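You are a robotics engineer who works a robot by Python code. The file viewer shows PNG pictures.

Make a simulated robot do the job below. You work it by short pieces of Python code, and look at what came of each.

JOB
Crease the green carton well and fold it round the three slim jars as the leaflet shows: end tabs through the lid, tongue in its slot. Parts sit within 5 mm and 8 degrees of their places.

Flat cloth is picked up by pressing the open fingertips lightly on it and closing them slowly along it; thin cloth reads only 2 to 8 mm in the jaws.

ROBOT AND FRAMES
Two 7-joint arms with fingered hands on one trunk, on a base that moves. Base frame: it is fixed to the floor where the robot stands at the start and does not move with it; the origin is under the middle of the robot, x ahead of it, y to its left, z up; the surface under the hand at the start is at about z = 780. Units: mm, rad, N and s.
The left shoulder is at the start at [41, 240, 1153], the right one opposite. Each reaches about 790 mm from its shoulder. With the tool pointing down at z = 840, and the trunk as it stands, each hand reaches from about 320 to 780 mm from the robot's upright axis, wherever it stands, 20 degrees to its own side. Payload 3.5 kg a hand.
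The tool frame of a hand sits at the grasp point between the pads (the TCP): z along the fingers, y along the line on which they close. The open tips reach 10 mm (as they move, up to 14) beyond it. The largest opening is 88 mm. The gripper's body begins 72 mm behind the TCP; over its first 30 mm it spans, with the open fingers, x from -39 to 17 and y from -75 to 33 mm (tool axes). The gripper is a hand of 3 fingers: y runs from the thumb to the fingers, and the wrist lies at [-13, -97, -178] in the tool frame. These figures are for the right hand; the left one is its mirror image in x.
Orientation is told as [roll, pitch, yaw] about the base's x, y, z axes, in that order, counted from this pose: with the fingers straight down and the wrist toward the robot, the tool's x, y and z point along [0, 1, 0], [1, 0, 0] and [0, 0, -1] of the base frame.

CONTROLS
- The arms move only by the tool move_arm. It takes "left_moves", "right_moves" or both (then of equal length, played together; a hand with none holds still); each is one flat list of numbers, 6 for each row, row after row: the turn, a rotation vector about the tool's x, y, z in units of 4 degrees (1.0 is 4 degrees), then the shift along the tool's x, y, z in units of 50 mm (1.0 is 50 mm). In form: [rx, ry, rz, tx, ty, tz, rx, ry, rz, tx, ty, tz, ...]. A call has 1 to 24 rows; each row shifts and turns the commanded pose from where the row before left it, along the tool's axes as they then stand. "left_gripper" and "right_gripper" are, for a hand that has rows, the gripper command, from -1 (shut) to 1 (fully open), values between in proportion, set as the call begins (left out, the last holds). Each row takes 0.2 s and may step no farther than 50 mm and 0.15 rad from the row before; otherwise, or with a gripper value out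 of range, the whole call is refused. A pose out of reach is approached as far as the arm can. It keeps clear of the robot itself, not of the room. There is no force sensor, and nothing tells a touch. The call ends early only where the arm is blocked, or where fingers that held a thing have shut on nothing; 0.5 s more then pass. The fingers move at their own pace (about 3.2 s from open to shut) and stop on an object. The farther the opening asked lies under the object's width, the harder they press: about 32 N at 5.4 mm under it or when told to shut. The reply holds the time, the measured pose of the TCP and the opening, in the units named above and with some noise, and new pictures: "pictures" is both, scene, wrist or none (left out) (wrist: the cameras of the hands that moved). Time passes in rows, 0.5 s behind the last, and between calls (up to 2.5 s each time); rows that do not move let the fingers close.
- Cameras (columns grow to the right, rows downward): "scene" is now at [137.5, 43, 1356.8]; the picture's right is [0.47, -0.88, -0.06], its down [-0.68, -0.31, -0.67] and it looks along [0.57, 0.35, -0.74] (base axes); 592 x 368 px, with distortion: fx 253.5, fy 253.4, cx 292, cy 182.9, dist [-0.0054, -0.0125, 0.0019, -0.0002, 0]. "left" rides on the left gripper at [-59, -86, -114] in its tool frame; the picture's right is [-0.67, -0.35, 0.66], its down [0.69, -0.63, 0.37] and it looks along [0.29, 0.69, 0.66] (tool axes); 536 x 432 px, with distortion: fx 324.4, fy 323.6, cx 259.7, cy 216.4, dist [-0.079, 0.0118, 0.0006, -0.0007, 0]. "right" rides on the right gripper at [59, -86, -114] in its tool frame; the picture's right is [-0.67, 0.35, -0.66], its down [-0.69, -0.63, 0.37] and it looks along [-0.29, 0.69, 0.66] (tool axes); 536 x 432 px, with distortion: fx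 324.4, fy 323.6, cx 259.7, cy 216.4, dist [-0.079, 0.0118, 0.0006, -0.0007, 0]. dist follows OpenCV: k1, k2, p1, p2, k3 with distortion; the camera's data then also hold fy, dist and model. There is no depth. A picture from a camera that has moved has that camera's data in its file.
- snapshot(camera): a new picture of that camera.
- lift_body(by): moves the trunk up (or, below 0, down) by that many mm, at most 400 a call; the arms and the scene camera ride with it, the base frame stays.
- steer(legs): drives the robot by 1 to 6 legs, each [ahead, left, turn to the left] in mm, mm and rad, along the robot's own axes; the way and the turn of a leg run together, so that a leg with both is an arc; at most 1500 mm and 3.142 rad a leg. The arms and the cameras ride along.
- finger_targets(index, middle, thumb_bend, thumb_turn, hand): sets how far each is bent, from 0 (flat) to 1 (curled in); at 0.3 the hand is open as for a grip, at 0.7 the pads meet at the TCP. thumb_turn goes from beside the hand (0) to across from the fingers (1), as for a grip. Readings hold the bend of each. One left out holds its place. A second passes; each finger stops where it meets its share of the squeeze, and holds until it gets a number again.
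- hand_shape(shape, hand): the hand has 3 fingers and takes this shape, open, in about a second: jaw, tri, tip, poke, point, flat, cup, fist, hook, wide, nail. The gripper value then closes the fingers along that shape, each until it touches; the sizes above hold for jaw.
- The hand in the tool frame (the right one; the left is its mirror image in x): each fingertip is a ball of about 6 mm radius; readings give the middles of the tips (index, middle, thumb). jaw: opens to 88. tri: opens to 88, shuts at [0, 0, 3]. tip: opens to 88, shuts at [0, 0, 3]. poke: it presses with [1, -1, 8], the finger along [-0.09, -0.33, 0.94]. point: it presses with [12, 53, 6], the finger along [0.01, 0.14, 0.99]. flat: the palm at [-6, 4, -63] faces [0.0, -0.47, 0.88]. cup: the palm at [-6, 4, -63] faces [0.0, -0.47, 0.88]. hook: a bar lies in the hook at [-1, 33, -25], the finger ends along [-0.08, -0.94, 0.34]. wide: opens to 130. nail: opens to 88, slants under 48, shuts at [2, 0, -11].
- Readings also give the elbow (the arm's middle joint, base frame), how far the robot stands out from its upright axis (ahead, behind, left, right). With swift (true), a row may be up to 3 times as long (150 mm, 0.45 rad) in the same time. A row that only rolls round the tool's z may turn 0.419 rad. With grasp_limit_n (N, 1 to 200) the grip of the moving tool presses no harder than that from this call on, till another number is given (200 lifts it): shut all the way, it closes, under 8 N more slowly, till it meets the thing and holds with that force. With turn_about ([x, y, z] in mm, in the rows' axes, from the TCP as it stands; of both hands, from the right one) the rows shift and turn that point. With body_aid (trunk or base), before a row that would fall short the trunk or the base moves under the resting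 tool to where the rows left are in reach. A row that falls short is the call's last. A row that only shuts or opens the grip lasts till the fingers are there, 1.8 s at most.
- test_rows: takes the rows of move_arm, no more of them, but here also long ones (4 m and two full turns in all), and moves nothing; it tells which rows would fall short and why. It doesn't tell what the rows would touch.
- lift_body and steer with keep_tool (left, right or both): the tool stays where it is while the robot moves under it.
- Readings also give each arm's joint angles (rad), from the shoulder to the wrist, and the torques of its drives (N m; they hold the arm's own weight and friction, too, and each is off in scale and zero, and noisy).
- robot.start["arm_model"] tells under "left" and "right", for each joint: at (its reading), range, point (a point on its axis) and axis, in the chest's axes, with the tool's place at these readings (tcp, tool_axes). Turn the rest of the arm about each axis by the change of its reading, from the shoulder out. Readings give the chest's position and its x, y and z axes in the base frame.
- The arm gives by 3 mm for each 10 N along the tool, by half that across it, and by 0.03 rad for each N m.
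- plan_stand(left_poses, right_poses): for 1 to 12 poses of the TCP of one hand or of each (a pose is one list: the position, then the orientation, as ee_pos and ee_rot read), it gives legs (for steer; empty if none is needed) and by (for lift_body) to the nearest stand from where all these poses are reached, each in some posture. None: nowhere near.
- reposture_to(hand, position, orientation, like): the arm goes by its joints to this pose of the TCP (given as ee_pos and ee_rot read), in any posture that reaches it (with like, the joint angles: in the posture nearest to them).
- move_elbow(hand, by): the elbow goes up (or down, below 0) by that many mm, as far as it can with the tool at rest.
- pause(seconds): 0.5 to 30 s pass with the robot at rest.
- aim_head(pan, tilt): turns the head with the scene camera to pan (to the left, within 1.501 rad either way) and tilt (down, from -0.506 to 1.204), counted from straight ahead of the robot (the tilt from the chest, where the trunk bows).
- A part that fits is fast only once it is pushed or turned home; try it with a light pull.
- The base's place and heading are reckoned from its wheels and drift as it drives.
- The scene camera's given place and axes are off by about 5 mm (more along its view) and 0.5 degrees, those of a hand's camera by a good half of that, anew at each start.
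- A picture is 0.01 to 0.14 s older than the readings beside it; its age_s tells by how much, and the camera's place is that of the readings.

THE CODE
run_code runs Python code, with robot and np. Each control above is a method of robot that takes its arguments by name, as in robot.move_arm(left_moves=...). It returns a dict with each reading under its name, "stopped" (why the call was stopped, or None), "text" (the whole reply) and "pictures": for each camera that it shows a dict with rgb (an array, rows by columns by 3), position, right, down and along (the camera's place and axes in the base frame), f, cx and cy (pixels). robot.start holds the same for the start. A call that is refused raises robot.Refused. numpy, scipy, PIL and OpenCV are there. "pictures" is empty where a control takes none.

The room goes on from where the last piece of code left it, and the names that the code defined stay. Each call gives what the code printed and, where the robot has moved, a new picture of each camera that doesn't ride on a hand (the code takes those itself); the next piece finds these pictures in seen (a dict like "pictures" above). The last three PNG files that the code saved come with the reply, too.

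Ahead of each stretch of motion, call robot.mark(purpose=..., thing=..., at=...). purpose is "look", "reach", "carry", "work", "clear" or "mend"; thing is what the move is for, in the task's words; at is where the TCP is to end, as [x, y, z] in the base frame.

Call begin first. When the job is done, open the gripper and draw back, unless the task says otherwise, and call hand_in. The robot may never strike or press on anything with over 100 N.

Request:
begin()

```text
The code runs in /workdir/runs/start0.
time_s: 0.0
left_ee_pos: [349.6, 439.0, 993.9]
left_ee_rot: [-0.002, 0.003, -0.002]
left_opening: 87.6
left_shape: jaw
left_bend: [0.3, 0.3, 0.3, 0.97]
left_fingertips: [[-4.6, 49.3, 2.0], [8.6, 49.8, 3.7], [0.4, -50.0, 1.0]]
left_joint angles: [-0.468, 1.286, 0.766, 2.283, 1.707, -1.463, 0.836]
left_joint torques: [1.83, 9.0, 4.69, 0.2, -0.03, 0.3, 0.0]
left_elbow: [-16.0, 532.0, 1100.0]
right_ee_pos: [404.9, 1.6, 1094.5]
right_ee_rot: [-0.001, 0.001, 0.0]
right_opening: 87.8
right_shape: jaw
right_bend: [0.3, 0.3, 0.3, 0.97]
right_fingertips: [[5.1, 49.5, 1.9], [-9.6, 49.6, 3.1], [0.2, -50.1, 1.1]]
right_joint angles: [2.065, 0.766, -1.356, 2.124, -2.386, 1.897, -1.929]
right_joint torques: [9.57, 4.26, 5.96, -1.9, -0.27, -0.23, -0.03]
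right_elbow: [334.2, -296.4, 1306.2]
trunk travel left (down, up): [-231.0, 223.0]
robot x, y, heading: [1.8, -2.1, -0.004]
stands out: [469.0, 230.0, 600.0, 352.0]
chest position: [12.1, 1.4, 1154.8]
chest axes: [[0.9909, -0.0002, -0.1347], [0.0, 1.0, -0.0015], [0.1347, 0.0015, 0.9909]]
head pan, tilt: [0.49, 0.717]
at 0 s; pictures: scene
```

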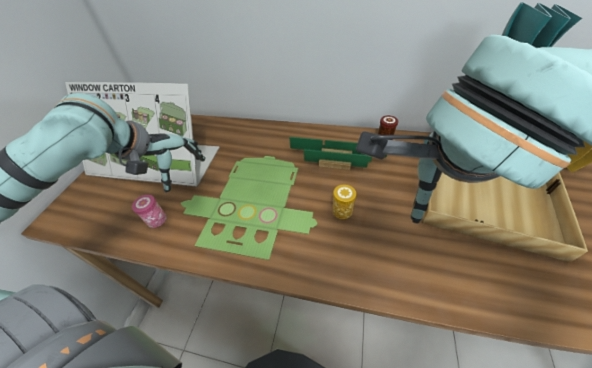

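```python
from PIL import Image
import cv2, json
def save(p,name,scale=2,crop=None):
    im=Image.fromarray(p['rgb'] if isinstance(p,dict) else p)
    if crop: im=im.crop(crop)
    im=im.resize((int(im.width*scale),int(im.height*scale)),Image.LANCZOS)
    im.save(name)
print(robot.start.keys())
print(robot.start['arm_model'])
P={}
for c in ['scene','left','right']:
    r=robot.snapshot(camera=c)
    p=r['pictures'][c];P[c]=p
    print({k:v for k,v in p.items() if k!='rgb'})
    save(p,c+'.png',2.5)
print(r['text'])
```

```text
dict_keys(['stopped', 'text', 'time_s', 'left_ee_pos', 'left_ee_rot', 'left_opening', 'left_shape', 'left_bend', 'left_fingertips', 'left_joint angles', 'left_joint torques', 'left_elbow', 'right_ee_pos', 'right_ee_rot', 'right_opening', 'right_shape', 'right_bend', 'right_fingertips', 'right_joint angles', 'right_joint torques', 'right_elbow', 'trunk travel left (down, up)', 'robot x, y, heading', 'stands out', 'chest position', 'chest axes', 'head pan, tilt', 'pictures', 'arm_model'])
{'left': {'at': [-0.46757, 1.28596, 0.76672, 2.28307, 1.70711, -1.46189, 0.83689], 'range': [[-1.15192, 2.96706], [-0.40143, 2.56563], [-2.56563, 2.56563], [0.03491, 2.51327], [-2.86234, 2.86234], [-2.86234, 2.86234], [-3.00197, 3.00197]], 'point': [[37.5, 171.3, 1.2], [28.5, 238.0, 3.3], [6.0, 323.2, -16.8], [-20.3, 530.7, -55.3], [68.7, 522.2, -20.5], [233.1, 447.9, 51.8], [271.9, 448.0, 12.8]], 'axis': [[0.0008, -0.9549, -0.297], [0.8935, 0.134, -0.4285], [0.2485, -0.9425, 0.2234], [0.3506, -0.1275, -0.9278], [-0.8459, 0.3821, -0.3722], [-0.8092, -0.5791, -0.0993], [-0.7047, -0.0008, 0.7095]], 'slides': [False, False, False, False, False, False, False], 'tcp': [353.2, 435.5, -111.2], 'tool_axes': [[0.0009, 1.0, 0.002], [0.9907, -0.0012, 0.1357], [0.1357, 0.0019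, -0.9907]]}, 'right': {'at': [2.06542, 0.76637, -1.35647, 2.12476, -2.38639, 1.89735, -1.92859], 'range': [[-1.15192, 2.96706], [-0.40143, 2.56563], [-2.56563, 2.56563], [0.03491, 2.51327], [-2.86234, 2.86234], [-2.86234, 2.86234], [-3.00197, 3.00197]], 'point': [[37.5, -174.8, 0.7], [55.0, -233.5, 28.7], [126.0, -261.1, 77.4], [299.7, -297.9, 194.6], [307.7, -202.3, 193.2], [274.6, -13.9, 158.2], [313.3, -13.8, 119.2]], 'axis': [[-0.0004, -0.9558, 0.2941], [0.4764, -0.2587, -0.8403], [0.7852, -0.3049, 0.5391], [-0.5497, 0.0579, 0.8334], [-0.1705, 0.9688, -0.1798], [-0.2241, 0.3051, -0.9256], [0.7041, 0.0021, -0.7101]], 'slides': [False, False, False, False, False, False, False], 'tcp': [394.6, -0.8, -4.9], 'tool_axes': [[-0.0008, 1.0, 0.0021], [0.9909, 0.0005, 0.1349], [0.1349, 0.0022, -0.9909]]}}
{'position': array([ 137.5,   43. , 1356.8]), 'right': array([ 0.4673, -0.8819, -0.0622]), 'down': array([-0.676 , -0.3111, -0.668 ]), 'along': array([ 0.5698,  0.3542, -0.7415]), 'f': 253.5, 'cx': 292.0, 'cy': 182.9, 'fy': 253.4, 'dist': array([-0.0054, -0.0125,  0.0019, -0.0002,  0.    ]), 'model': 'radial', 'age_s': 0.035}
{'position': array([ 264.5,  379.7, 1108.8]), 'right': array([-0.3511, -0.6702, -0.6538]), 'down': array([-0.6289,  0.6861, -0.3656]), 'along': array([ 0.6936,  0.2828, -0.6624]), 'f': 324.4, 'cx': 259.7, 'cy': 216.4, 'fy': 323.6, 'dist': array([-0.079 ,  0.0118,  0.0006, -0.0007,  0.    ]), 'model': 'radial', 'age_s': 0.045}
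{'position': array([ 321.3,   61.6, 1208.5]), 'right': array([ 0.3507, -0.6687,  0.6556]), 'down': array([-0.6313, -0.6859, -0.3621]), 'along': array([ 0.6918, -0.2868, -0.6627]), 'f': 324.4, 'cx': 259.7, 'cy': 216.4, 'fy': 323.6, 'dist': array([-0.079 ,  0.0118,  0.0006, -0.0007,  0.    ]), 'model': 'radial', 'age_s': 0.049}
taken
at 0 s; pictures: scene.png, left.png, right.png
```

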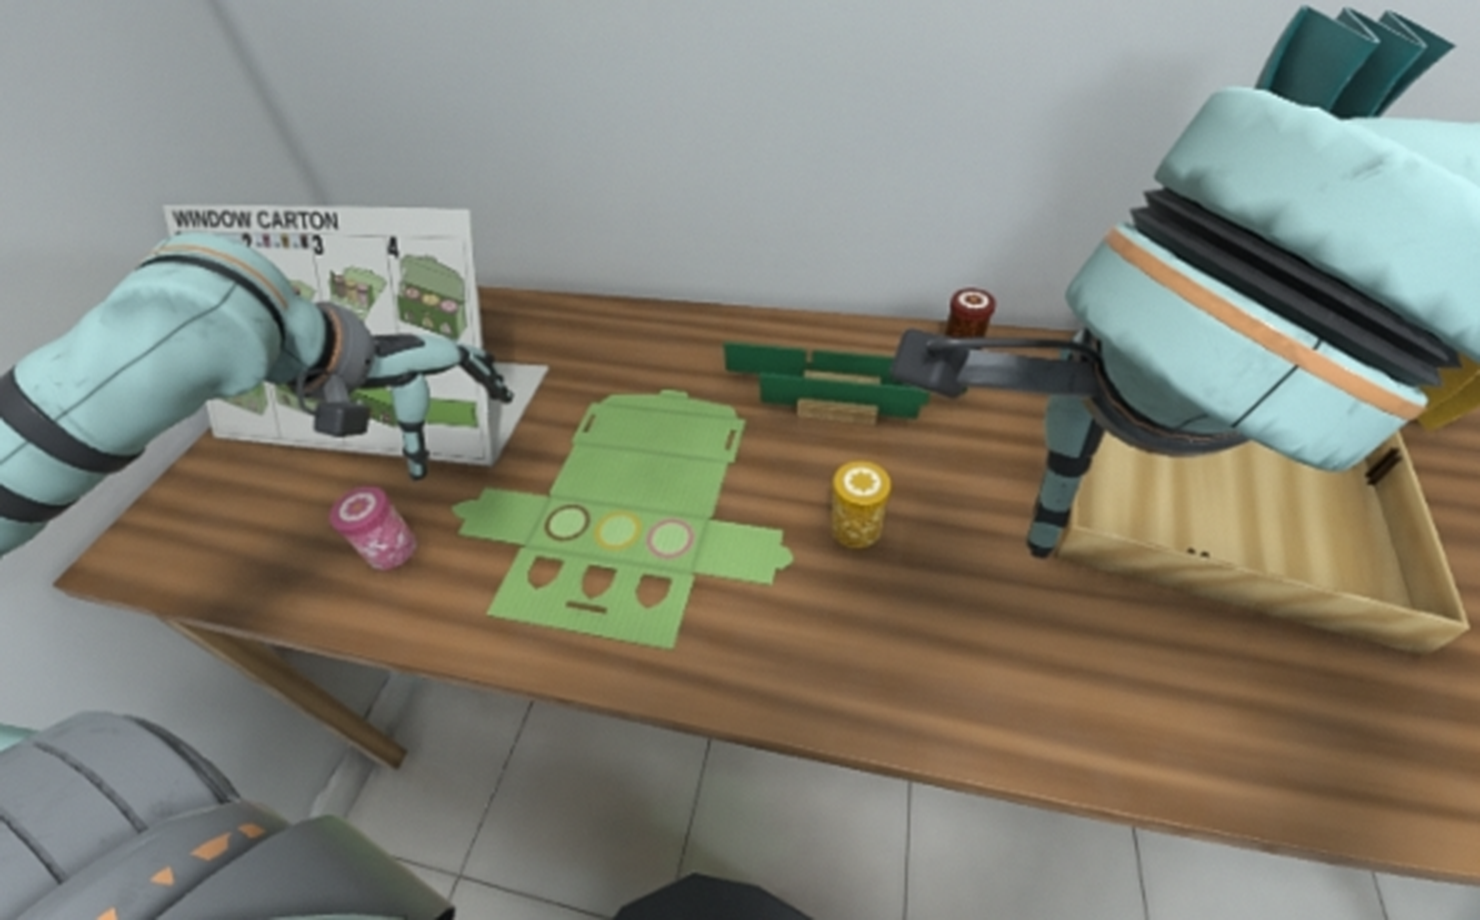

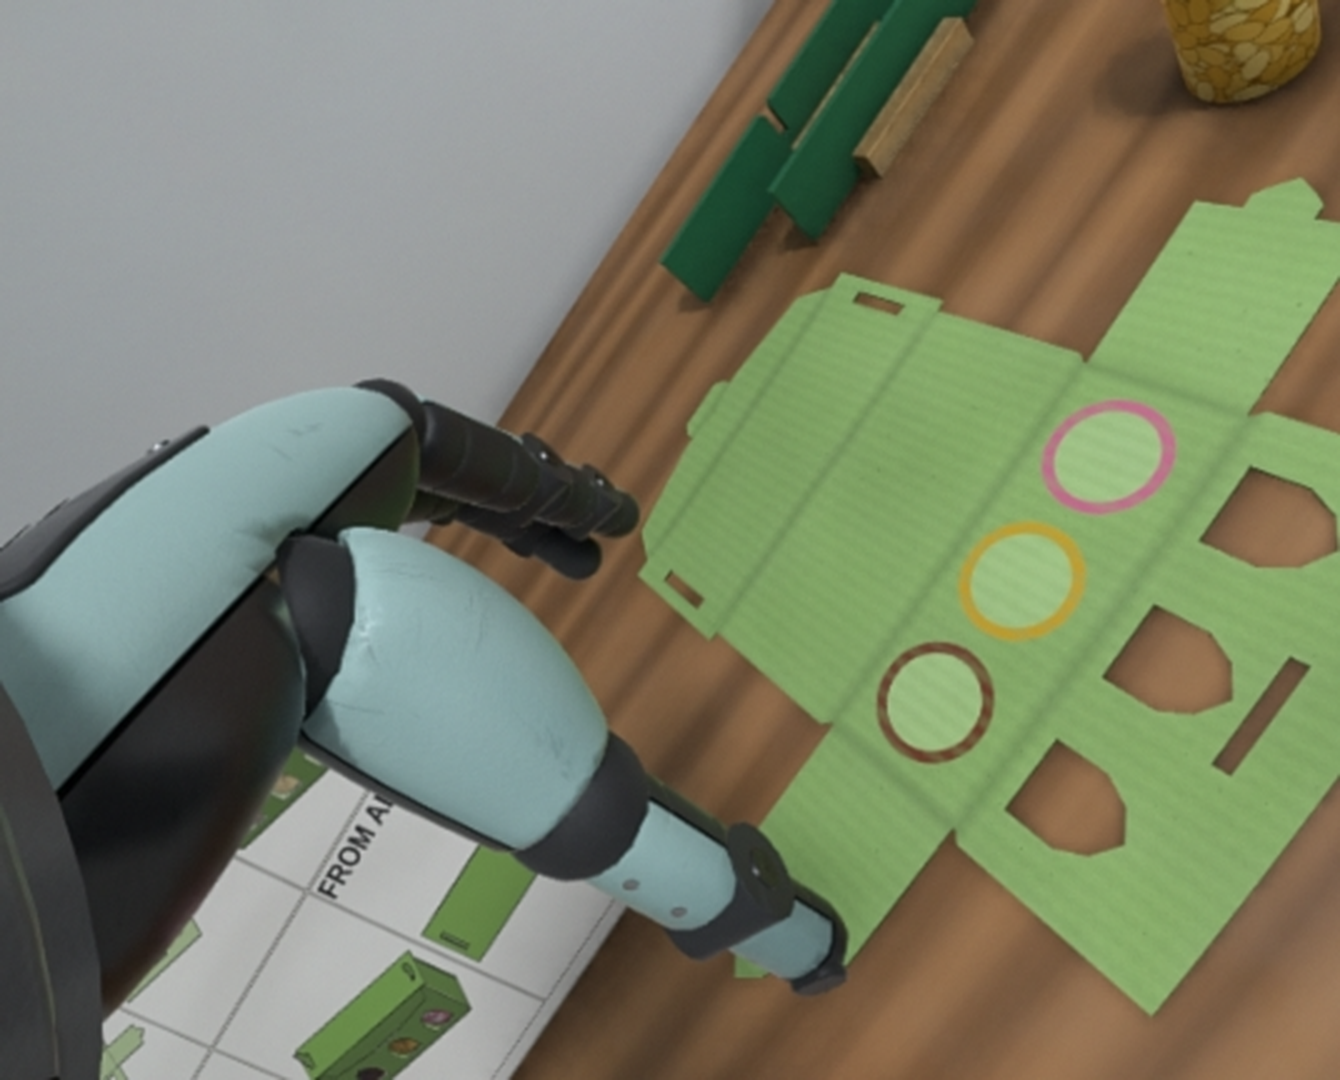

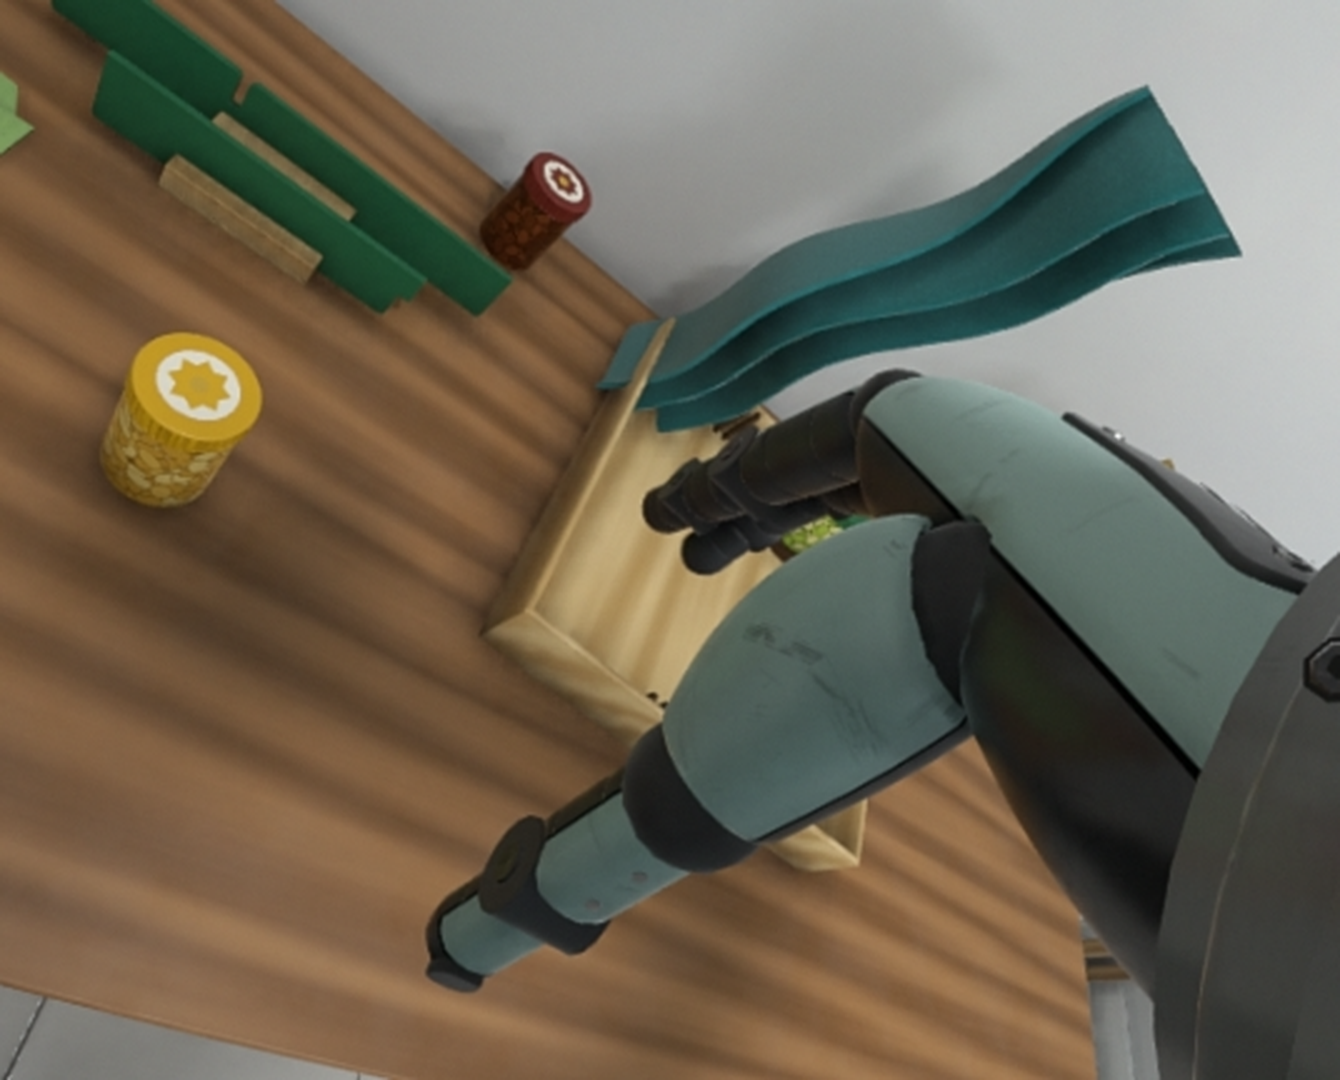

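```python
from scipy.spatial.transform import Rotation as Rot
np.set_printoptions(precision=3,suppress=True,linewidth=150)
def camR(p): 
    M=np.array([p['right'],p['down'],p['along']],float)
    U,_,Vt=np.linalg.svd(M); return U@Vt
def camK(p): return np.array([[p['f'],0,p['cx']],[0,p['fy'],p['cy']],[0,0,1.]])
def proj(p,X):
    X=np.atleast_2d(np.array(X,float)); Xc=(X-p['position'])@camR(p).T
    x=Xc[:,0]/Xc[:,2];y=Xc[:,1]/Xc[:,2];r2=x*x+y*y
    k1,k2,p1,p2,k3=p['dist']
    d=1+k1*r2+k2*r2*r2+k3*r2**3
    xd=x*d+2*p1*x*y+p2*(r2+2*x*x); yd=y*d+p1*(r2+2*y*y)+2*p2*x*y
    uv=np.stack([p['f']*xd+p['cx'],p['fy']*yd+p['cy']],1)
    uv[(Xc[:,2]<1)|(r2>3)]=-1e4
    return uv
def ray(p,uv):
    uv=np.array(uv,float).reshape(-1,1,2)
    n=cv2.undistortPoints(uv,camK(p),np.array(p['dist'],float)).reshape(-1,2)
    d=np.c_[n,np.ones(len(n))]@camR(p)
    return d/np.linalg.norm(d,axis=1)[:,None]
def onz(p,uv,z=780):
    d=ray(p,uv);o=np.array(p['position'])
    return o+d*((z-o[2])/d[:,2])[:,None]
def tri(obs):
    A=np.zeros((3,3));b=np.zeros(3)
    for p,uv in obs:
        d=ray(p,uv)[0];M=np.eye(3)-np.outer(d,d);A+=M;b+=M@p['position']
    X=np.linalg.solve(A,b)
    return X,[float(np.linalg.norm(proj(p,X)[0]-uv).round(1)) for p,uv in obs]
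def ortho(p,x0,x1,y0,y1,z=780,s=2,grid=50):
    # up = +x, left = +y
    xs=np.arange(x1,x0,-1/s);ys=np.arange(y1,y0,-1/s)
    Y,X=np.meshgrid(ys,xs)
    uv=proj(p,np.c_[X.ravel(),Y.ravel(),np.full(X.size,z)]).astype(np.float32)
    im=cv2.remap(p['rgb'],uv[:,0].reshape(X.shape),uv[:,1].reshape(X.shape),cv2.INTER_CUBIC)
    if grid:
        for x in range(int(np.ceil(x0/grid)*grid),int(x1),grid):
            v=int((x1-x)*s);cv2.putText(im,str(x),(0,v),0,.45,(255,255,0),1)
            for y in range(int(np.ceil(y0/grid)*grid),int(y1),grid):
                u=int((y1-y)*s);cv2.drawMarker(im,(u,v),(255,255,255),0,6,1)
        for y in range(int(np.ceil(y0/grid)*grid),int(y1),grid):
            cv2.putText(im,str(y),(int((y1-y)*s),12),0,.45,(255,255,0),1)
    return im
def snap(c,n=6):
    ps=[robot.snapshot(camera=c)['pictures'][c] for i in range(n)]
    p=dict(ps[-1]);p['rgb']=np.mean([q['rgb'] for q in ps],0).round().astype(np.uint8)
    for k in ['position','right','down','along']: p[k]=np.mean([q[k] for q in ps],0)
    return p
P0={c:snap(c) for c in ['scene','left','right']}
Image.fromarray(ortho(P0['scene'],100,900,-400,900,s=1.1)).save('o1.png')
Image.fromarray(ortho(P0['left'],230,730,50,600,s=2)).save('o2.png')
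save(P0['scene'],'c.png',8,(55,70,225,200))
def u(x,y,s=2.5): return ((x+.5)/s-.5,(y+.5)/s-.5)
print(tri([(P0['scene'],u(488,612)),(P0['left'],u(1154,1015))]))
print(tri([(P0['scene'],u(745,421)),(P0['left'],u(842,273))]))
print(tri([(P0['scene'],u(781,530)),(P0['left'],u(1196,201))]))
print('yellow top',tri([(P0['scene'],u(862,481)),(P0['right'],u(198,384))]))
print('red top',tri([(P0['scene'],u(973,299)),(P0['right'],u(564,183))]))
```

```text
(array([283.523, 444.468, 784.684]), [0.6, 2.0])
(array([640.501, 328.992, 787.932]), [0.5, 1.2])
(array([503.673, 214.873, 789.48 ]), [0.2, 0.4])
yellow top (array([533.998, 142.003, 876.033]), [0.0, 0.1])
red top (array([1006.385,  131.512,  792.597]), [0.2, 0.4])
at 0 s; pictures: o1.png, o2.png, c.png
```

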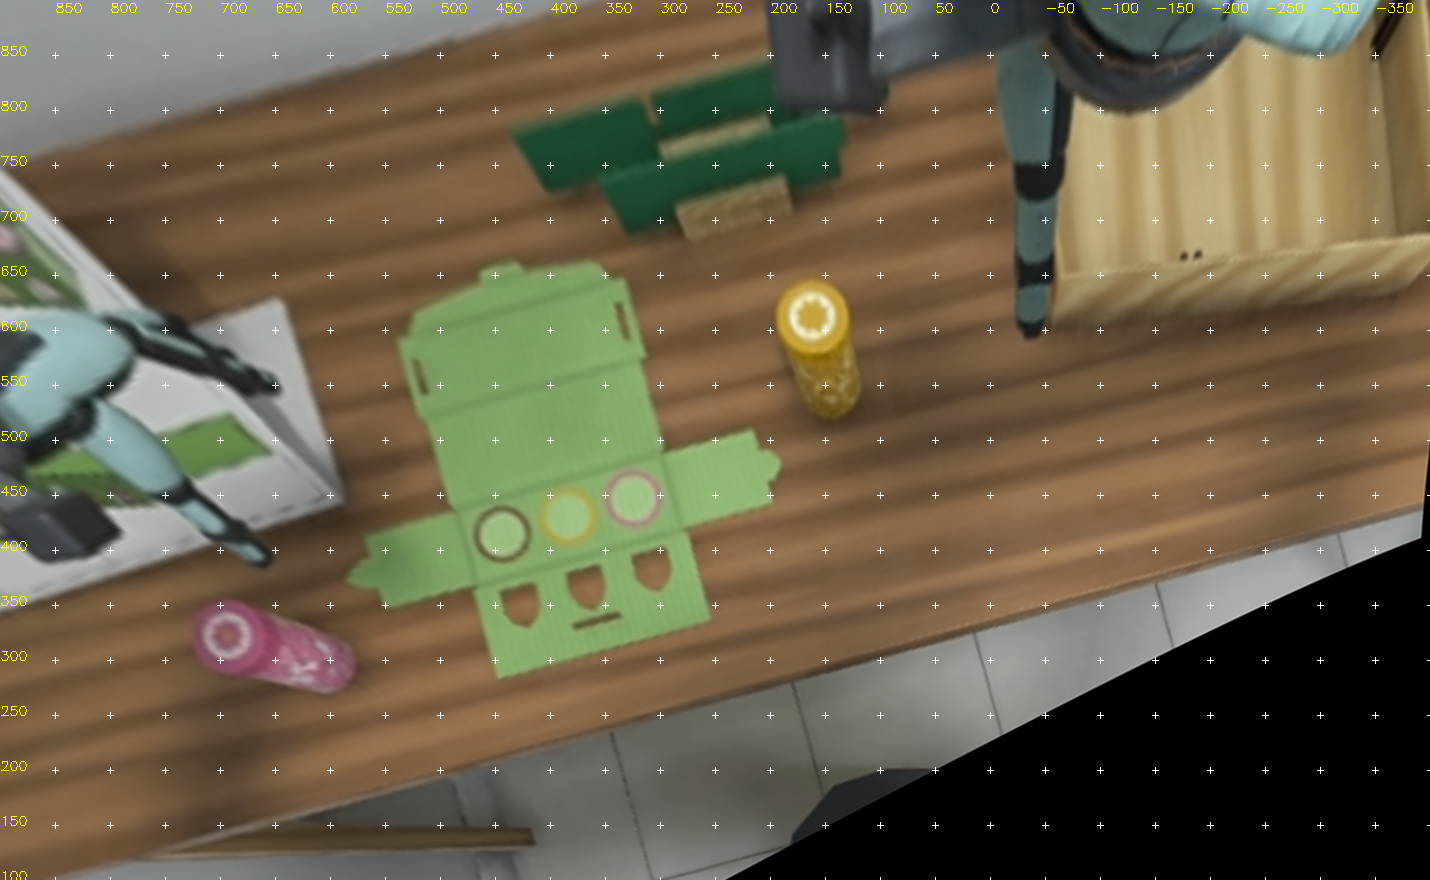

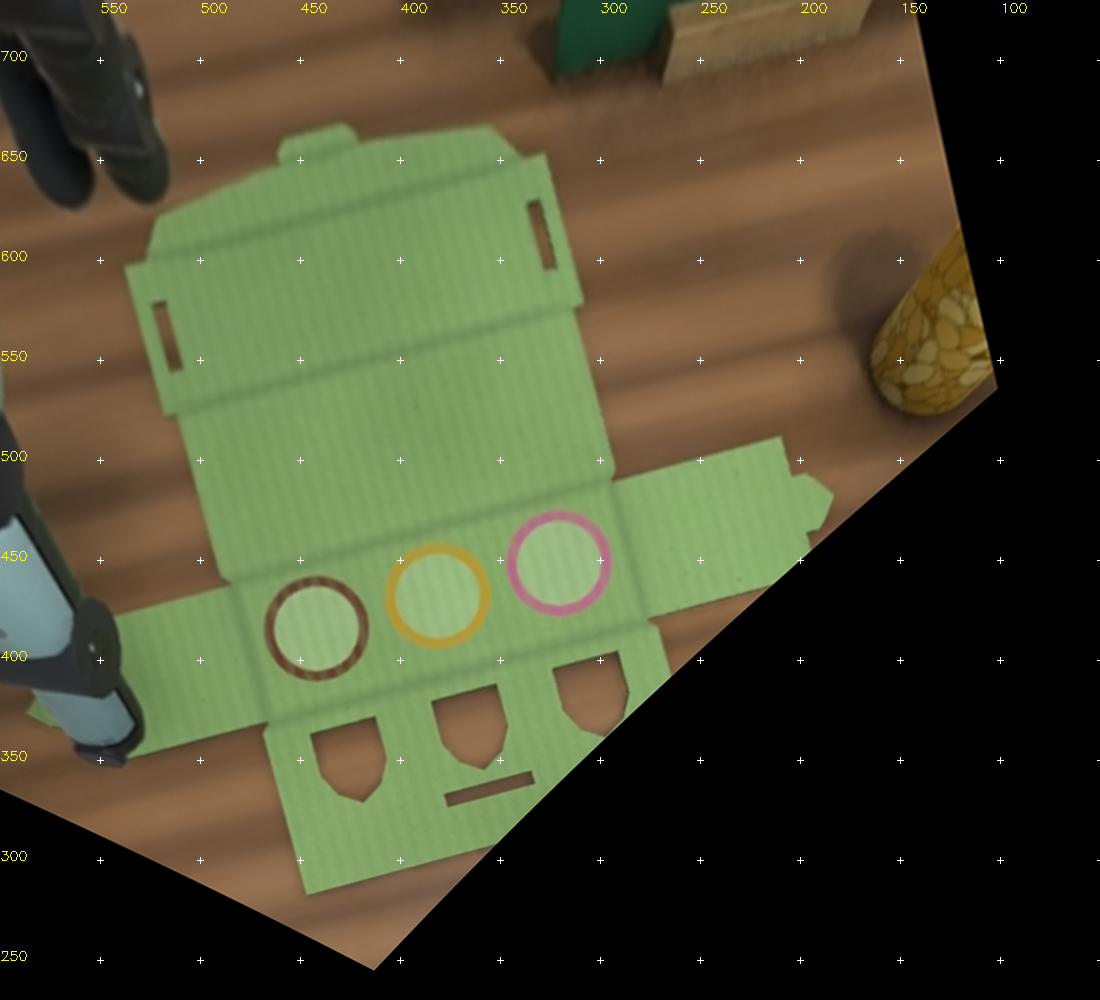

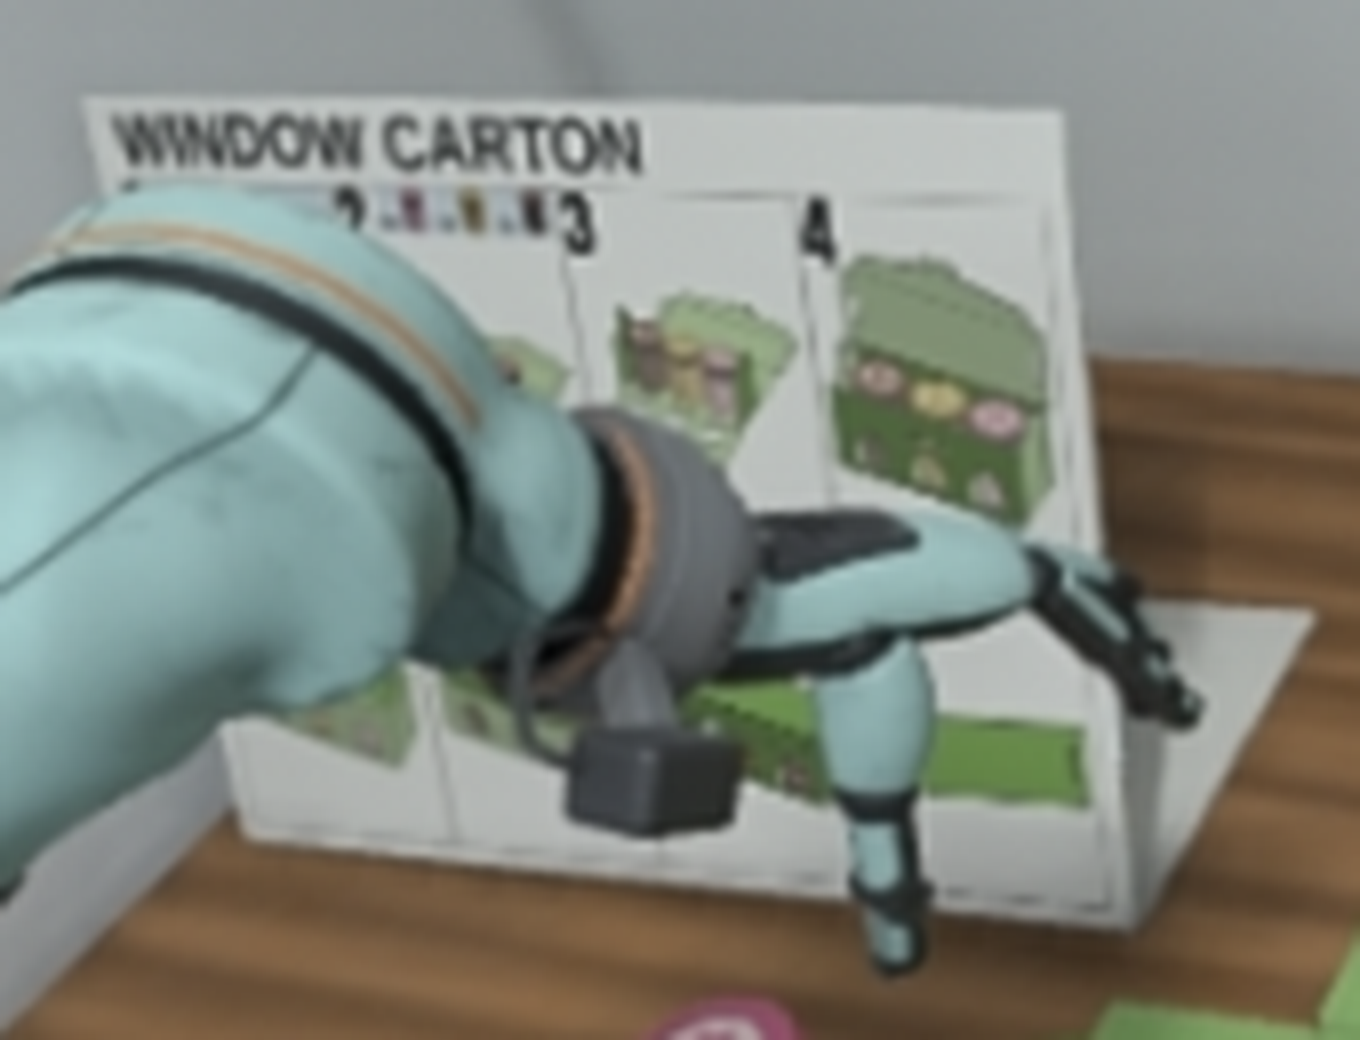

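```python
from scipy.optimize import least_squares
from scipy.spatial.transform import Slerp
S=P0['scene']
def U(pts,s=2.5): return (np.array(pts,float)+.5)/s-.5
br,bl,back=onz(S,U([(492,465),(213,435),(549,367)]),782)
print(br,bl,back)
e=(bl-br);W=np.linalg.norm(e);e/=W
for c,px in [(br,(470,210)),(bl,(164,206))]:
    d=ray(S,U([px]))[0];t=((c-S['position'])@e)/(d@e);print(S['position']+t*d)
print('table corner',onz(S,U([(55,585),(700,722),(1400,865),(490,287),(1070,331)]),780))
print('floor wall',onz(S,U([(415,690),(330,815),(400,768)]),0))
print('red base',onz(P0['right'],U([(512,240)]),780))
print('base front',onz(S,U([(695,875),(762,887),(615,915),(812,918)]),300))
R0=np.array([[0,1,0],[1,0,0],[0,0,-1.]]).T
def rpy2R(r): return Rot.from_euler('xyz',r).as_matrix()@R0
def R2rpy(R): return Rot.from_matrix(R@R0.T).as_euler('xyz')
AM=robot.start['arm_model']
def fk(h,q,full=False):
    m=AM[h];R=np.eye(3);t=np.zeros(3);pts=[];axs=[]
    for i in range(7):
        a=np.array(m['axis'][i]);a/=np.linalg.norm(a);p=np.array(m['point'][i])
        pts.append(R@p+t);axs.append(R@a)
        th=q[i]-m['at'][i];K=np.array([[0,-a[2],a[1]],[a[2],0,-a[0]],[-a[1],a[0],0]])
        Ri=np.eye(3)+np.sin(th)*K+(1-np.cos(th))*K@K
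        t=t+R@(p-Ri@p);R=R@Ri
    P=R@np.array(m['tcp'])+t;RR=R@np.array(m['tool_axes']).T
    return (P,RR,np.array(pts),np.array(axs)) if full else (P,RR)
st=robot.start
for h in ['left','right']:
    p,R,pts,ax=fk(h,st[h+'_joint angles'],True);C=np.array(st['chest axes']).T
    print(C@p+st['chest position'],st[h+'_ee_pos']); print((pts-p)@R)
    print(ax@R)
print(robot.snapshot(camera='scene').keys())
print([m for m in dir(robot) if not m.startswith('_')])
```

```text
[443.66 584.55 782.  ] [319.18  987.997 782.   ] [625.731 640.432 782.   ]
[ 584.706  628.068 1041.881]
[ 460.13  1031.486 1039.262]
table corner [[  81.761  937.374  780.   ]
 [ 288.27   194.748  780.   ]
 [ 428.724 -335.977  780.   ]
 [ 755.437  875.153  780.   ]
 [1000.362   -8.434  780.   ]]
floor wall [[ 263.663 1009.721    0.   ]
 [  -2.123  972.236    0.   ]
 [ 129.     911.786    0.   ]]
red base [[904.981 120.532 780.   ]]
base front [[225.414 221.518 300.   ]
 [256.239 130.877 300.   ]
 [133.338 296.328 300.   ]
 [255.407  55.085 300.   ]]
[346.824 436.857 995.943] [349.6, 439.0, 993.9]
[[-264.437 -296.999 -154.992]
 [-197.744 -305.767 -158.066]
 [-112.646 -330.931 -140.899]
 [  94.68  -362.569 -105.597]
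 [  86.429 -269.672 -128.081]
 [  12.618  -96.879 -177.758]
 [  12.675  -63.732 -133.855]]
[[-0.956 -0.037  0.291]
 [ 0.134  0.828  0.545]
 [-0.941  0.278 -0.191]
 [-0.13   0.222  0.966]
 [ 0.38  -0.889  0.256]
 [-0.581 -0.814 -0.013]
 [-0.    -0.602 -0.799]]
[ 402.485    0.711 1096.798] [404.9, 1.6, 1094.5]
[[-173.773 -353.302  -53.961]
 [-232.427 -332.243  -79.501]
 [-259.968 -255.339 -118.262]
 [-296.629  -67.445 -211.091]
 [-201.042  -59.603 -208.436]
 [ -12.661  -96.912 -177.833]
 [ -12.674  -63.826 -133.967]]
[[-0.955  0.038 -0.294]
 [-0.261  0.359  0.896]
 [-0.304  0.851 -0.429]
 [ 0.06  -0.432 -0.9  ]
 [ 0.969 -0.192  0.157]
 [ 0.304 -0.347  0.888]
 [ 0.     0.602  0.799]]
dict_keys(['stopped', 'text', 'taken', 'pictures'])
['Refused', 'start']
at 0 s; pictures: none, as the robot has not moved
```

```python
ST=dict(robot.start)
CMD={h:(np.array(ST[h+'_ee_pos'],float),rpy2R(ST[h+'_ee_rot'])) for h in ['left','right']}
def upd(r):
    for k,v in r.items():
        if k not in('pictures',): ST[k]=v
    return r
def meas(h): return np.array(ST[h+'_ee_pos'],float),rpy2R(ST[h+'_ee_rot'])
def chest(): return np.array(ST['chest position'],float),np.array(ST['chest axes'],float).T
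def ik(h,p,R,q0=None,ch=None,it=60,margin=0.03):
    c,C=ch or chest();pt=C.T@(p-c);Rt=C.T@R
    q=np.array(ST[h+'_joint angles'] if q0 is None else q0,float);rg=np.array(AM[h]['range'])
    for i in range(it):
        P,RR,pts,ax=fk(h,q,True)
        e=np.r_[(pt-P)/200,Rot.from_matrix(Rt@RR.T).as_rotvec()]
        if np.linalg.norm(e)<1e-3:break
        J=np.r_[np.cross(ax,P-pts).T/200,ax.T]
        for k in range(3):
            dq=J.T@np.linalg.solve(J@J.T+2e-3*np.eye(6),e)
            bad=((q<=rg[:,0]+margin+1e-6)&(dq<0))|((q>=rg[:,1]-margin-1e-6)&(dq>0))
            if not bad.any():break
            J[:,bad]=0
        q=np.clip(q+dq*min(1,0.3/(np.abs(dq).max()+1e-9)),rg[:,0]+margin,rg[:,1]-margin)
    return q,np.linalg.norm(e)
def rotang(A,B): return np.linalg.norm(Rot.from_matrix(A.T@B).as_rotvec())
def interp(a,b,n):
    rv=Rot.from_matrix(a[1].T@b[1]).as_rotvec()
    return [(a[0]+(b[0]-a[0])*k/n,a[1]@Rot.from_rotvec(rv*k/n).as_matrix()) for k in range(1,n+1)]
def nsteps(a,b,v=35,w=0.12): return max(1,int(np.ceil(max(np.linalg.norm(b[0]-a[0])/v,rotang(a[1],b[1])/w))))
def path(h,wps,v=35,w=0.12,start=None):
    a=start or CMD[h];out=[]
    for b in wps:
        b=(np.array(b[0],float),b[1]);out+=interp(a,b,nsteps(a,b,v,w));a=b
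    return out
def rows(a,poses):
    out=[]
    for b in poses:
        out+=list(Rot.from_matrix(a[1].T@b[1]).as_rotvec()/np.radians(4))+list(a[1].T@(b[0]-a[0])/50);a=b
    return [float(x) for x in out]
CAM={'left':(np.array([-59,-86,-114.]),np.array([[-0.67,-0.35,0.66],[0.69,-0.63,0.37],[0.29,0.69,0.66]])),
     'right':(np.array([59,-86,-114.]),np.array([[-0.67,0.35,-0.66],[-0.69,-0.63,0.37],[-0.29,0.69,0.66]]))}
def camat(h,p,R):
    c=dict(P0[h]);c['position']=p+R@CAM[h][0];c['right'],c['down'],c['along']=CAM[h][1]@R.T;return c
mask=np.full((432,536),255,np.uint8)
cv2.fillPoly(mask,[(np.array([(0,540),(200,420),(380,370),(550,430),(645,500),(600,585),(560,620),(640,760),(780,835),(850,920),(845,1000),(690,965),(520,865),(310,750),(110,1000),(100,1080),(0,1080)])/2.5).astype(np.int32)],0)
mask[0]=0;mask[-1]=0;mask[:,0]=0;mask[:,-1]=0
DT=cv2.distanceTransform(mask,cv2.DIST_L2,5)
LF=np.array([[443.7,584.5,782],[319.2,988,782],[460,1031,1040],[584.7,628,1041]])
G=np.array([LF[0]+a*(LF[1]-LF[0])+b*(LF[3]-LF[0]) for a in np.linspace(0,1,7) for b in np.linspace(0,.9,5)])
rng=np.random.default_rng(0);res=[]
for i in range(40000):
    p=rng.uniform([200,450,1000],[400,750,1220]);rp=rng.uniform([-.5,-1,0],[.9,.2,1.3]);R=rpy2R(rp)
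    uv=proj(camat('left',p,R),G)
    if uv.min()<0 or uv[:,0].max()>535 or uv[:,1].max()>431: continue
    if DT[uv[:,1].astype(int),uv[:,0].astype(int)].min()<6: continue
    res.append((cv2.contourArea(cv2.convexHull(uv.astype(np.float32))),p,rp))
res.sort(key=lambda x:-x[0])
for a,p,rp in res[:12]: print(int(a),p,rp,round(rotang(R0,rpy2R(rp)),2),*ik('left',p,rpy2R(rp)))
```

```text
57816 [ 227.539  624.652 1068.987] [ 0.787 -0.202  0.089] 0.82 [-0.571  0.772  1.221  2.386  1.221 -1.536  0.15 ] 2.169290308108191e-06
51451 [ 240.225  571.647 1077.925] [-0.19  -0.255  1.176] 1.19 [-0.831  1.039  1.299  2.437  1.472 -1.869  1.876] 3.312378071864732e-05
49075 [ 326.179  591.097 1154.95 ] [0.873 0.162 0.213] 0.89 [-0.654  1.612  1.164  2.074  1.666 -2.11   0.776] 0.0006586978825042859
47708 [ 205.387  564.142 1041.2  ] [ 0.866 -0.333  0.133] 0.95 [-1.122  0.796  1.074  2.483  0.664 -0.893  0.546] 0.21683947459082697
47110 [ 281.532  528.695 1016.22 ] [ 0.863 -0.313  0.437] 1.06 [-1.122  1.759  0.838  2.483  1.134 -2.238  2.059] 0.07220284830182414
46549 [ 230.111  649.859 1193.746] [ 0.631 -0.056  0.028] 0.63 [-0.605  1.227  1.571  1.966  1.882 -1.984  0.233] 2.7640513196183086e-05
46526 [ 290.727  635.537 1204.227] [0.726 0.142 0.028] 0.74 [-0.588  1.485  1.398  1.878  1.851 -2.081  0.341] 2.885346214753002e-06
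46196 [ 235.577  643.657 1186.005] [ 0.617 -0.047  0.046] 0.62 [-0.615  1.231  1.545  1.989  1.87  -1.978  0.283] 1.7645373433921126e-05
45890 [ 210.527  705.288 1204.832] [ 0.433 -0.058  0.109] 0.45 [-0.653  1.322  1.634  1.599  1.995 -2.018  0.164] 0.0003875328987602245
45186 [ 208.607  549.646 1051.45 ] [ 0.898 -0.308  0.028] 0.95 [-1.122  0.748  1.142  2.483  0.849 -0.777  0.266] 0.24523934561634408
43941 [ 214.433  566.563 1100.561] [ 0.829 -0.138  0.134] 0.86 [-1.122  1.025  1.456  2.483  1.332 -1.447  0.558] 0.10725158257600906
42956 [ 314.007  546.867 1152.643] [0.899 0.07  0.196] 0.91 [-0.704  1.589  1.228  2.285  1.687 -2.2    0.993] 0.00042650215165414296
at 0 s; pictures: none, as the robot has not moved
```

```python
def brief(r):
    print('t',r.get('time_s'),'stopped:',r['stopped'])
    for h in ['left','right']:
        p,R=meas(h)
        print(h[0].upper(),p,np.array(ST[h+'_ee_rot']),'err',(p-CMD[h][0]).round(1),round(rotang(R,CMD[h][1]),3),'open',ST[h+'_opening'],'q',ST[h+'_joint angles'],'tau',ST[h+'_joint torques'])
def go(L=None,R=None,gl=None,gr=None,quiet=False,**kw):
    n=max(len(L or []),len(R or []))
    if L: L=list(L)+[L[-1]]*(n-len(L))
    if R: R=list(R)+[R[-1]]*(n-len(R))
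    nc=int(np.ceil(n/24));sz=int(np.ceil(n/nc))
    for i in range(0,n,sz):
        a=dict(kw)
        if L:
            a['left_moves']=rows(CMD['left'],L[i:i+sz])
            if gl is not None and i==0:a['left_gripper']=gl
        if R:
            a['right_moves']=rows(CMD['right'],R[i:i+sz])
            if gr is not None and i==0:a['right_gripper']=gr
        r=upd(robot.move_arm(**a))
        if L:CMD['left']=L[i:i+sz][-1]
        if R:CMD['right']=R[i:i+sz][-1]
        if r['stopped']:
            print(r['text']);break
    if not quiet: brief(r)
    return r
def test(L=None,R=None):
    a={}
    if L:a['left_moves']=rows(CMD['left'],L)
    if R:a['right_moves']=rows(CMD['right'],R)
    r=robot.test_rows(**a);print(r['text']);return r
tp=(np.array([245,620,1100.]),rpy2R([.77,-.12,.1]))
uv=proj(camat('left',*tp),G);print(uv.min(0),uv.max(0),DT[uv[:,1].astype(int).clip(0,431),uv[:,0].astype(int).clip(0,535)].min())
L=path('left',[tp]);t=test(L);print(t.keys())
robot.mark(purpose='look',thing='leaflet',at=list(tp[0]))
r=go(L);print(r['text'])
PL=snap('left',10);save(PL,'l.png',2.5)
def plane(p,o,ex,ey,W,H,s):
    a,b=np.meshgrid(np.arange(0,W,1/s),np.arange(0,H,1/s))
    uv=proj(p,o+a.reshape(-1,1)*ex+b.reshape(-1,1)*ey).astype(np.float32)
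    return cv2.remap(p['rgb'],uv[:,0].reshape(a.shape),uv[:,1].reshape(a.shape),cv2.INTER_LANCZOS4)
un=lambda v:np.array(v,float)/np.linalg.norm(v)
ex=un(LF[3]-LF[2]);ey=un(LF[1]-LF[2])
Image.fromarray(plane(PL,LF[2]-10*ex-10*ey,ex,ey,445,325,3.5)).save('leaf.png')
```

```text
[270.448  37.378] [517.468 322.594] 14.581398
every row is in reach
left fingertips at the last pose, as now bent (base frame): [[293.0, 621.0, 1102.0], [291.0, 632.0, 1112.0], [194.0, 614.0, 1094.0]]
dict_keys(['stopped', 'text', 'every row is in reach', 'left fingertips at the last pose, as now bent (base frame)', 'pictures'])
t 2.7 stopped: None
L [ 244.6  618.8 1103.2] [ 0.77  -0.12   0.101] err [-0.4 -1.2  3.2] 0.001 open 87.6 q [-0.618, 0.99, 1.286, 2.339, 1.395, -1.721, 0.333] tau [-2.27, 8.99, 4.14, 0.38, -0.21, 0.17, 0.04]
R [ 405.1    1.5 1094.8] [-0.002  0.003  0.   ] err [ 0.2 -0.1  0.3] 0.002 open 87.7 q [2.065, 0.766, -1.358, 2.122, -2.386, 1.895, -1.932] tau [9.46, 4.75, 6.06, -1.95, -0.25, -0.2, -0.02]
time_s: 2.7
left_ee_pos: [244.6, 618.8, 1103.2]
left_ee_rot: [0.77, -0.12, 0.101]
left_opening: 87.6
left_shape: jaw
left_bend: [0.3, 0.3, 0.3, 0.97]
left_fingertips: [[-4.6, 49.3, 2.0], [8.6, 49.8, 3.7], [0.4, -50.0, 1.0]]
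left_joint angles: [-0.618, 0.99, 1.286, 2.339, 1.395, -1.721, 0.333]
left_joint torques: [-2.27, 8.99, 4.14, 0.38, -0.21, 0.17, 0.04]
left_elbow: [-92.0, 496.6, 1062.7]
right_ee_pos: [405.1, 1.5, 1094.8]
right_ee_rot: [-0.002, 0.003, 0.0]
right_opening: 87.7
right_shape: jaw
right_bend: [0.3, 0.3, 0.3, 0.97]
right_fingertips: [[5.1, 49.5, 1.9], [-9.6, 49.6, 3.1], [0.2, -50.1, 1.1]]
right_joint angles: [2.065, 0.766, -1.358, 2.122, -2.386, 1.895, -1.932]
right_joint torques: [9.46, 4.75, 6.06, -1.95, -0.25, -0.2, -0.02]
right_elbow: [334.2, -296.4, 1306.2]
left joints allow a turn about the tool's z of: [2.269, -4.014]
trunk travel left (down, up): [-231.0, 223.0]
robot x, y, heading: [1.8, -2.1, -0.004]
stands out: [469.0, 230.0, 643.0, 352.0]
chest position: [12.0, 1.3, 1155.1]
chest axes: [[0.991, -0.0002, -0.1339], [0.0, 1.0, -0.0015], [0.1339, 0.0015, 0.991]]
head pan, tilt: [0.49, 0.717]
at 3 s; pictures: scene, l.png, leaf.png
```

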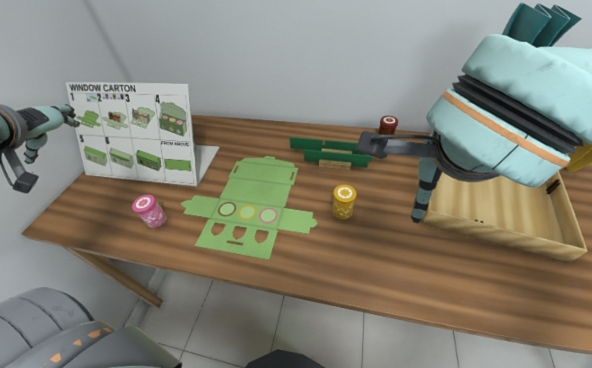

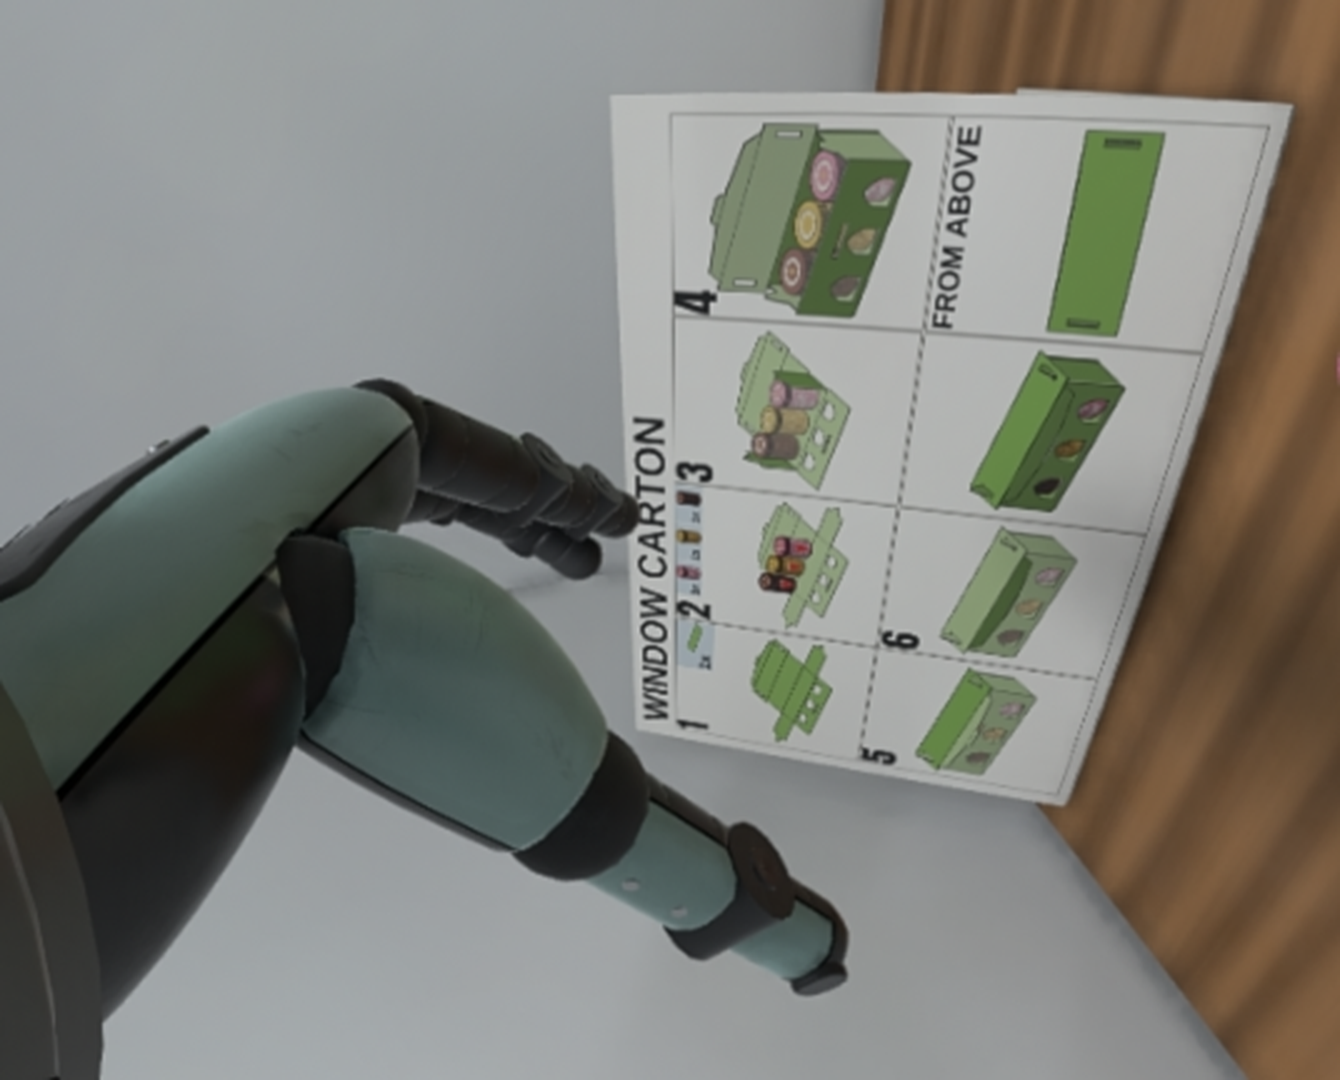

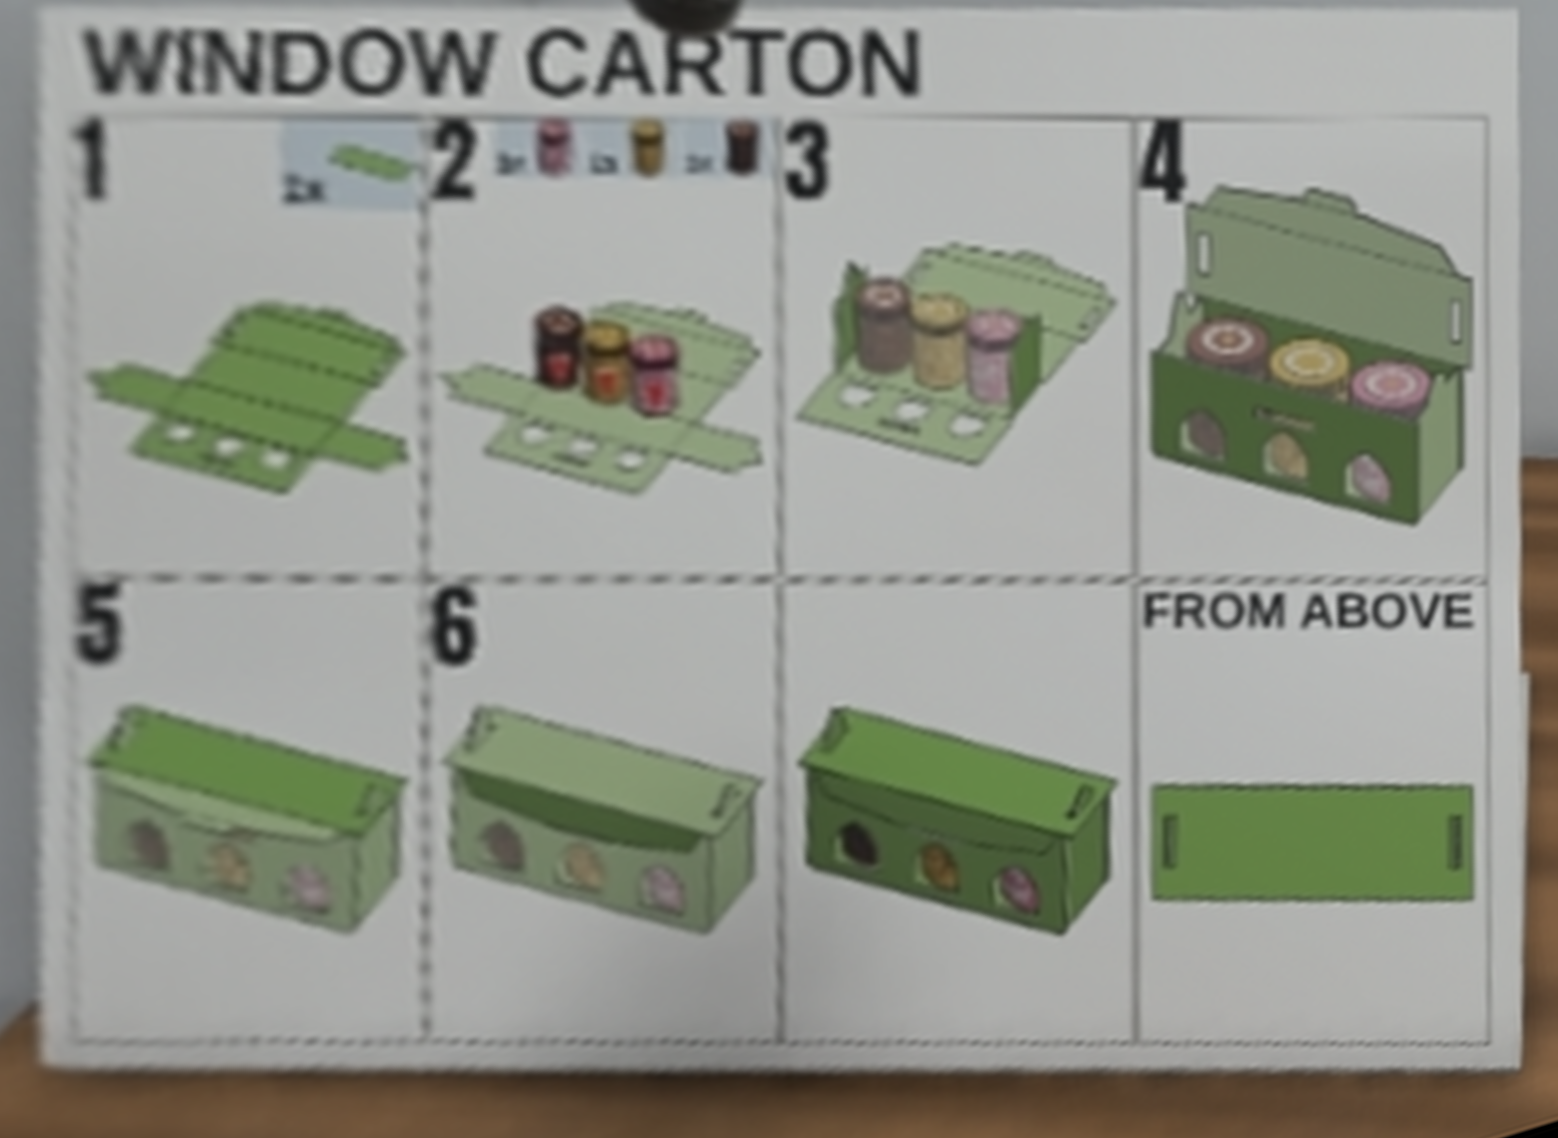

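```python
PL=snap('left',30)
Image.fromarray(plane(PL,LF[2]+205*ex+20*ey,ex,ey,215,135,7)).save('a.png')
Image.fromarray(plane(PL,LF[2]+10*ex+180*ey,ex,ey,310,90,5)).save('b.png')
S1=snap('scene',10)
a=Image.fromarray(PL['rgb']).crop((190,160,280,250)).resize((720,720),Image.LANCZOS)
b=Image.fromarray(PL['rgb']).crop((260,320,350,410)).resize((720,720),Image.LANCZOS)
Image.fromarray((255*(np.hstack([a,b])/255)**.6).astype(np.uint8)).save('c.png')
```

```text
at 3 s; pictures: a.png, b.png, c.png
```

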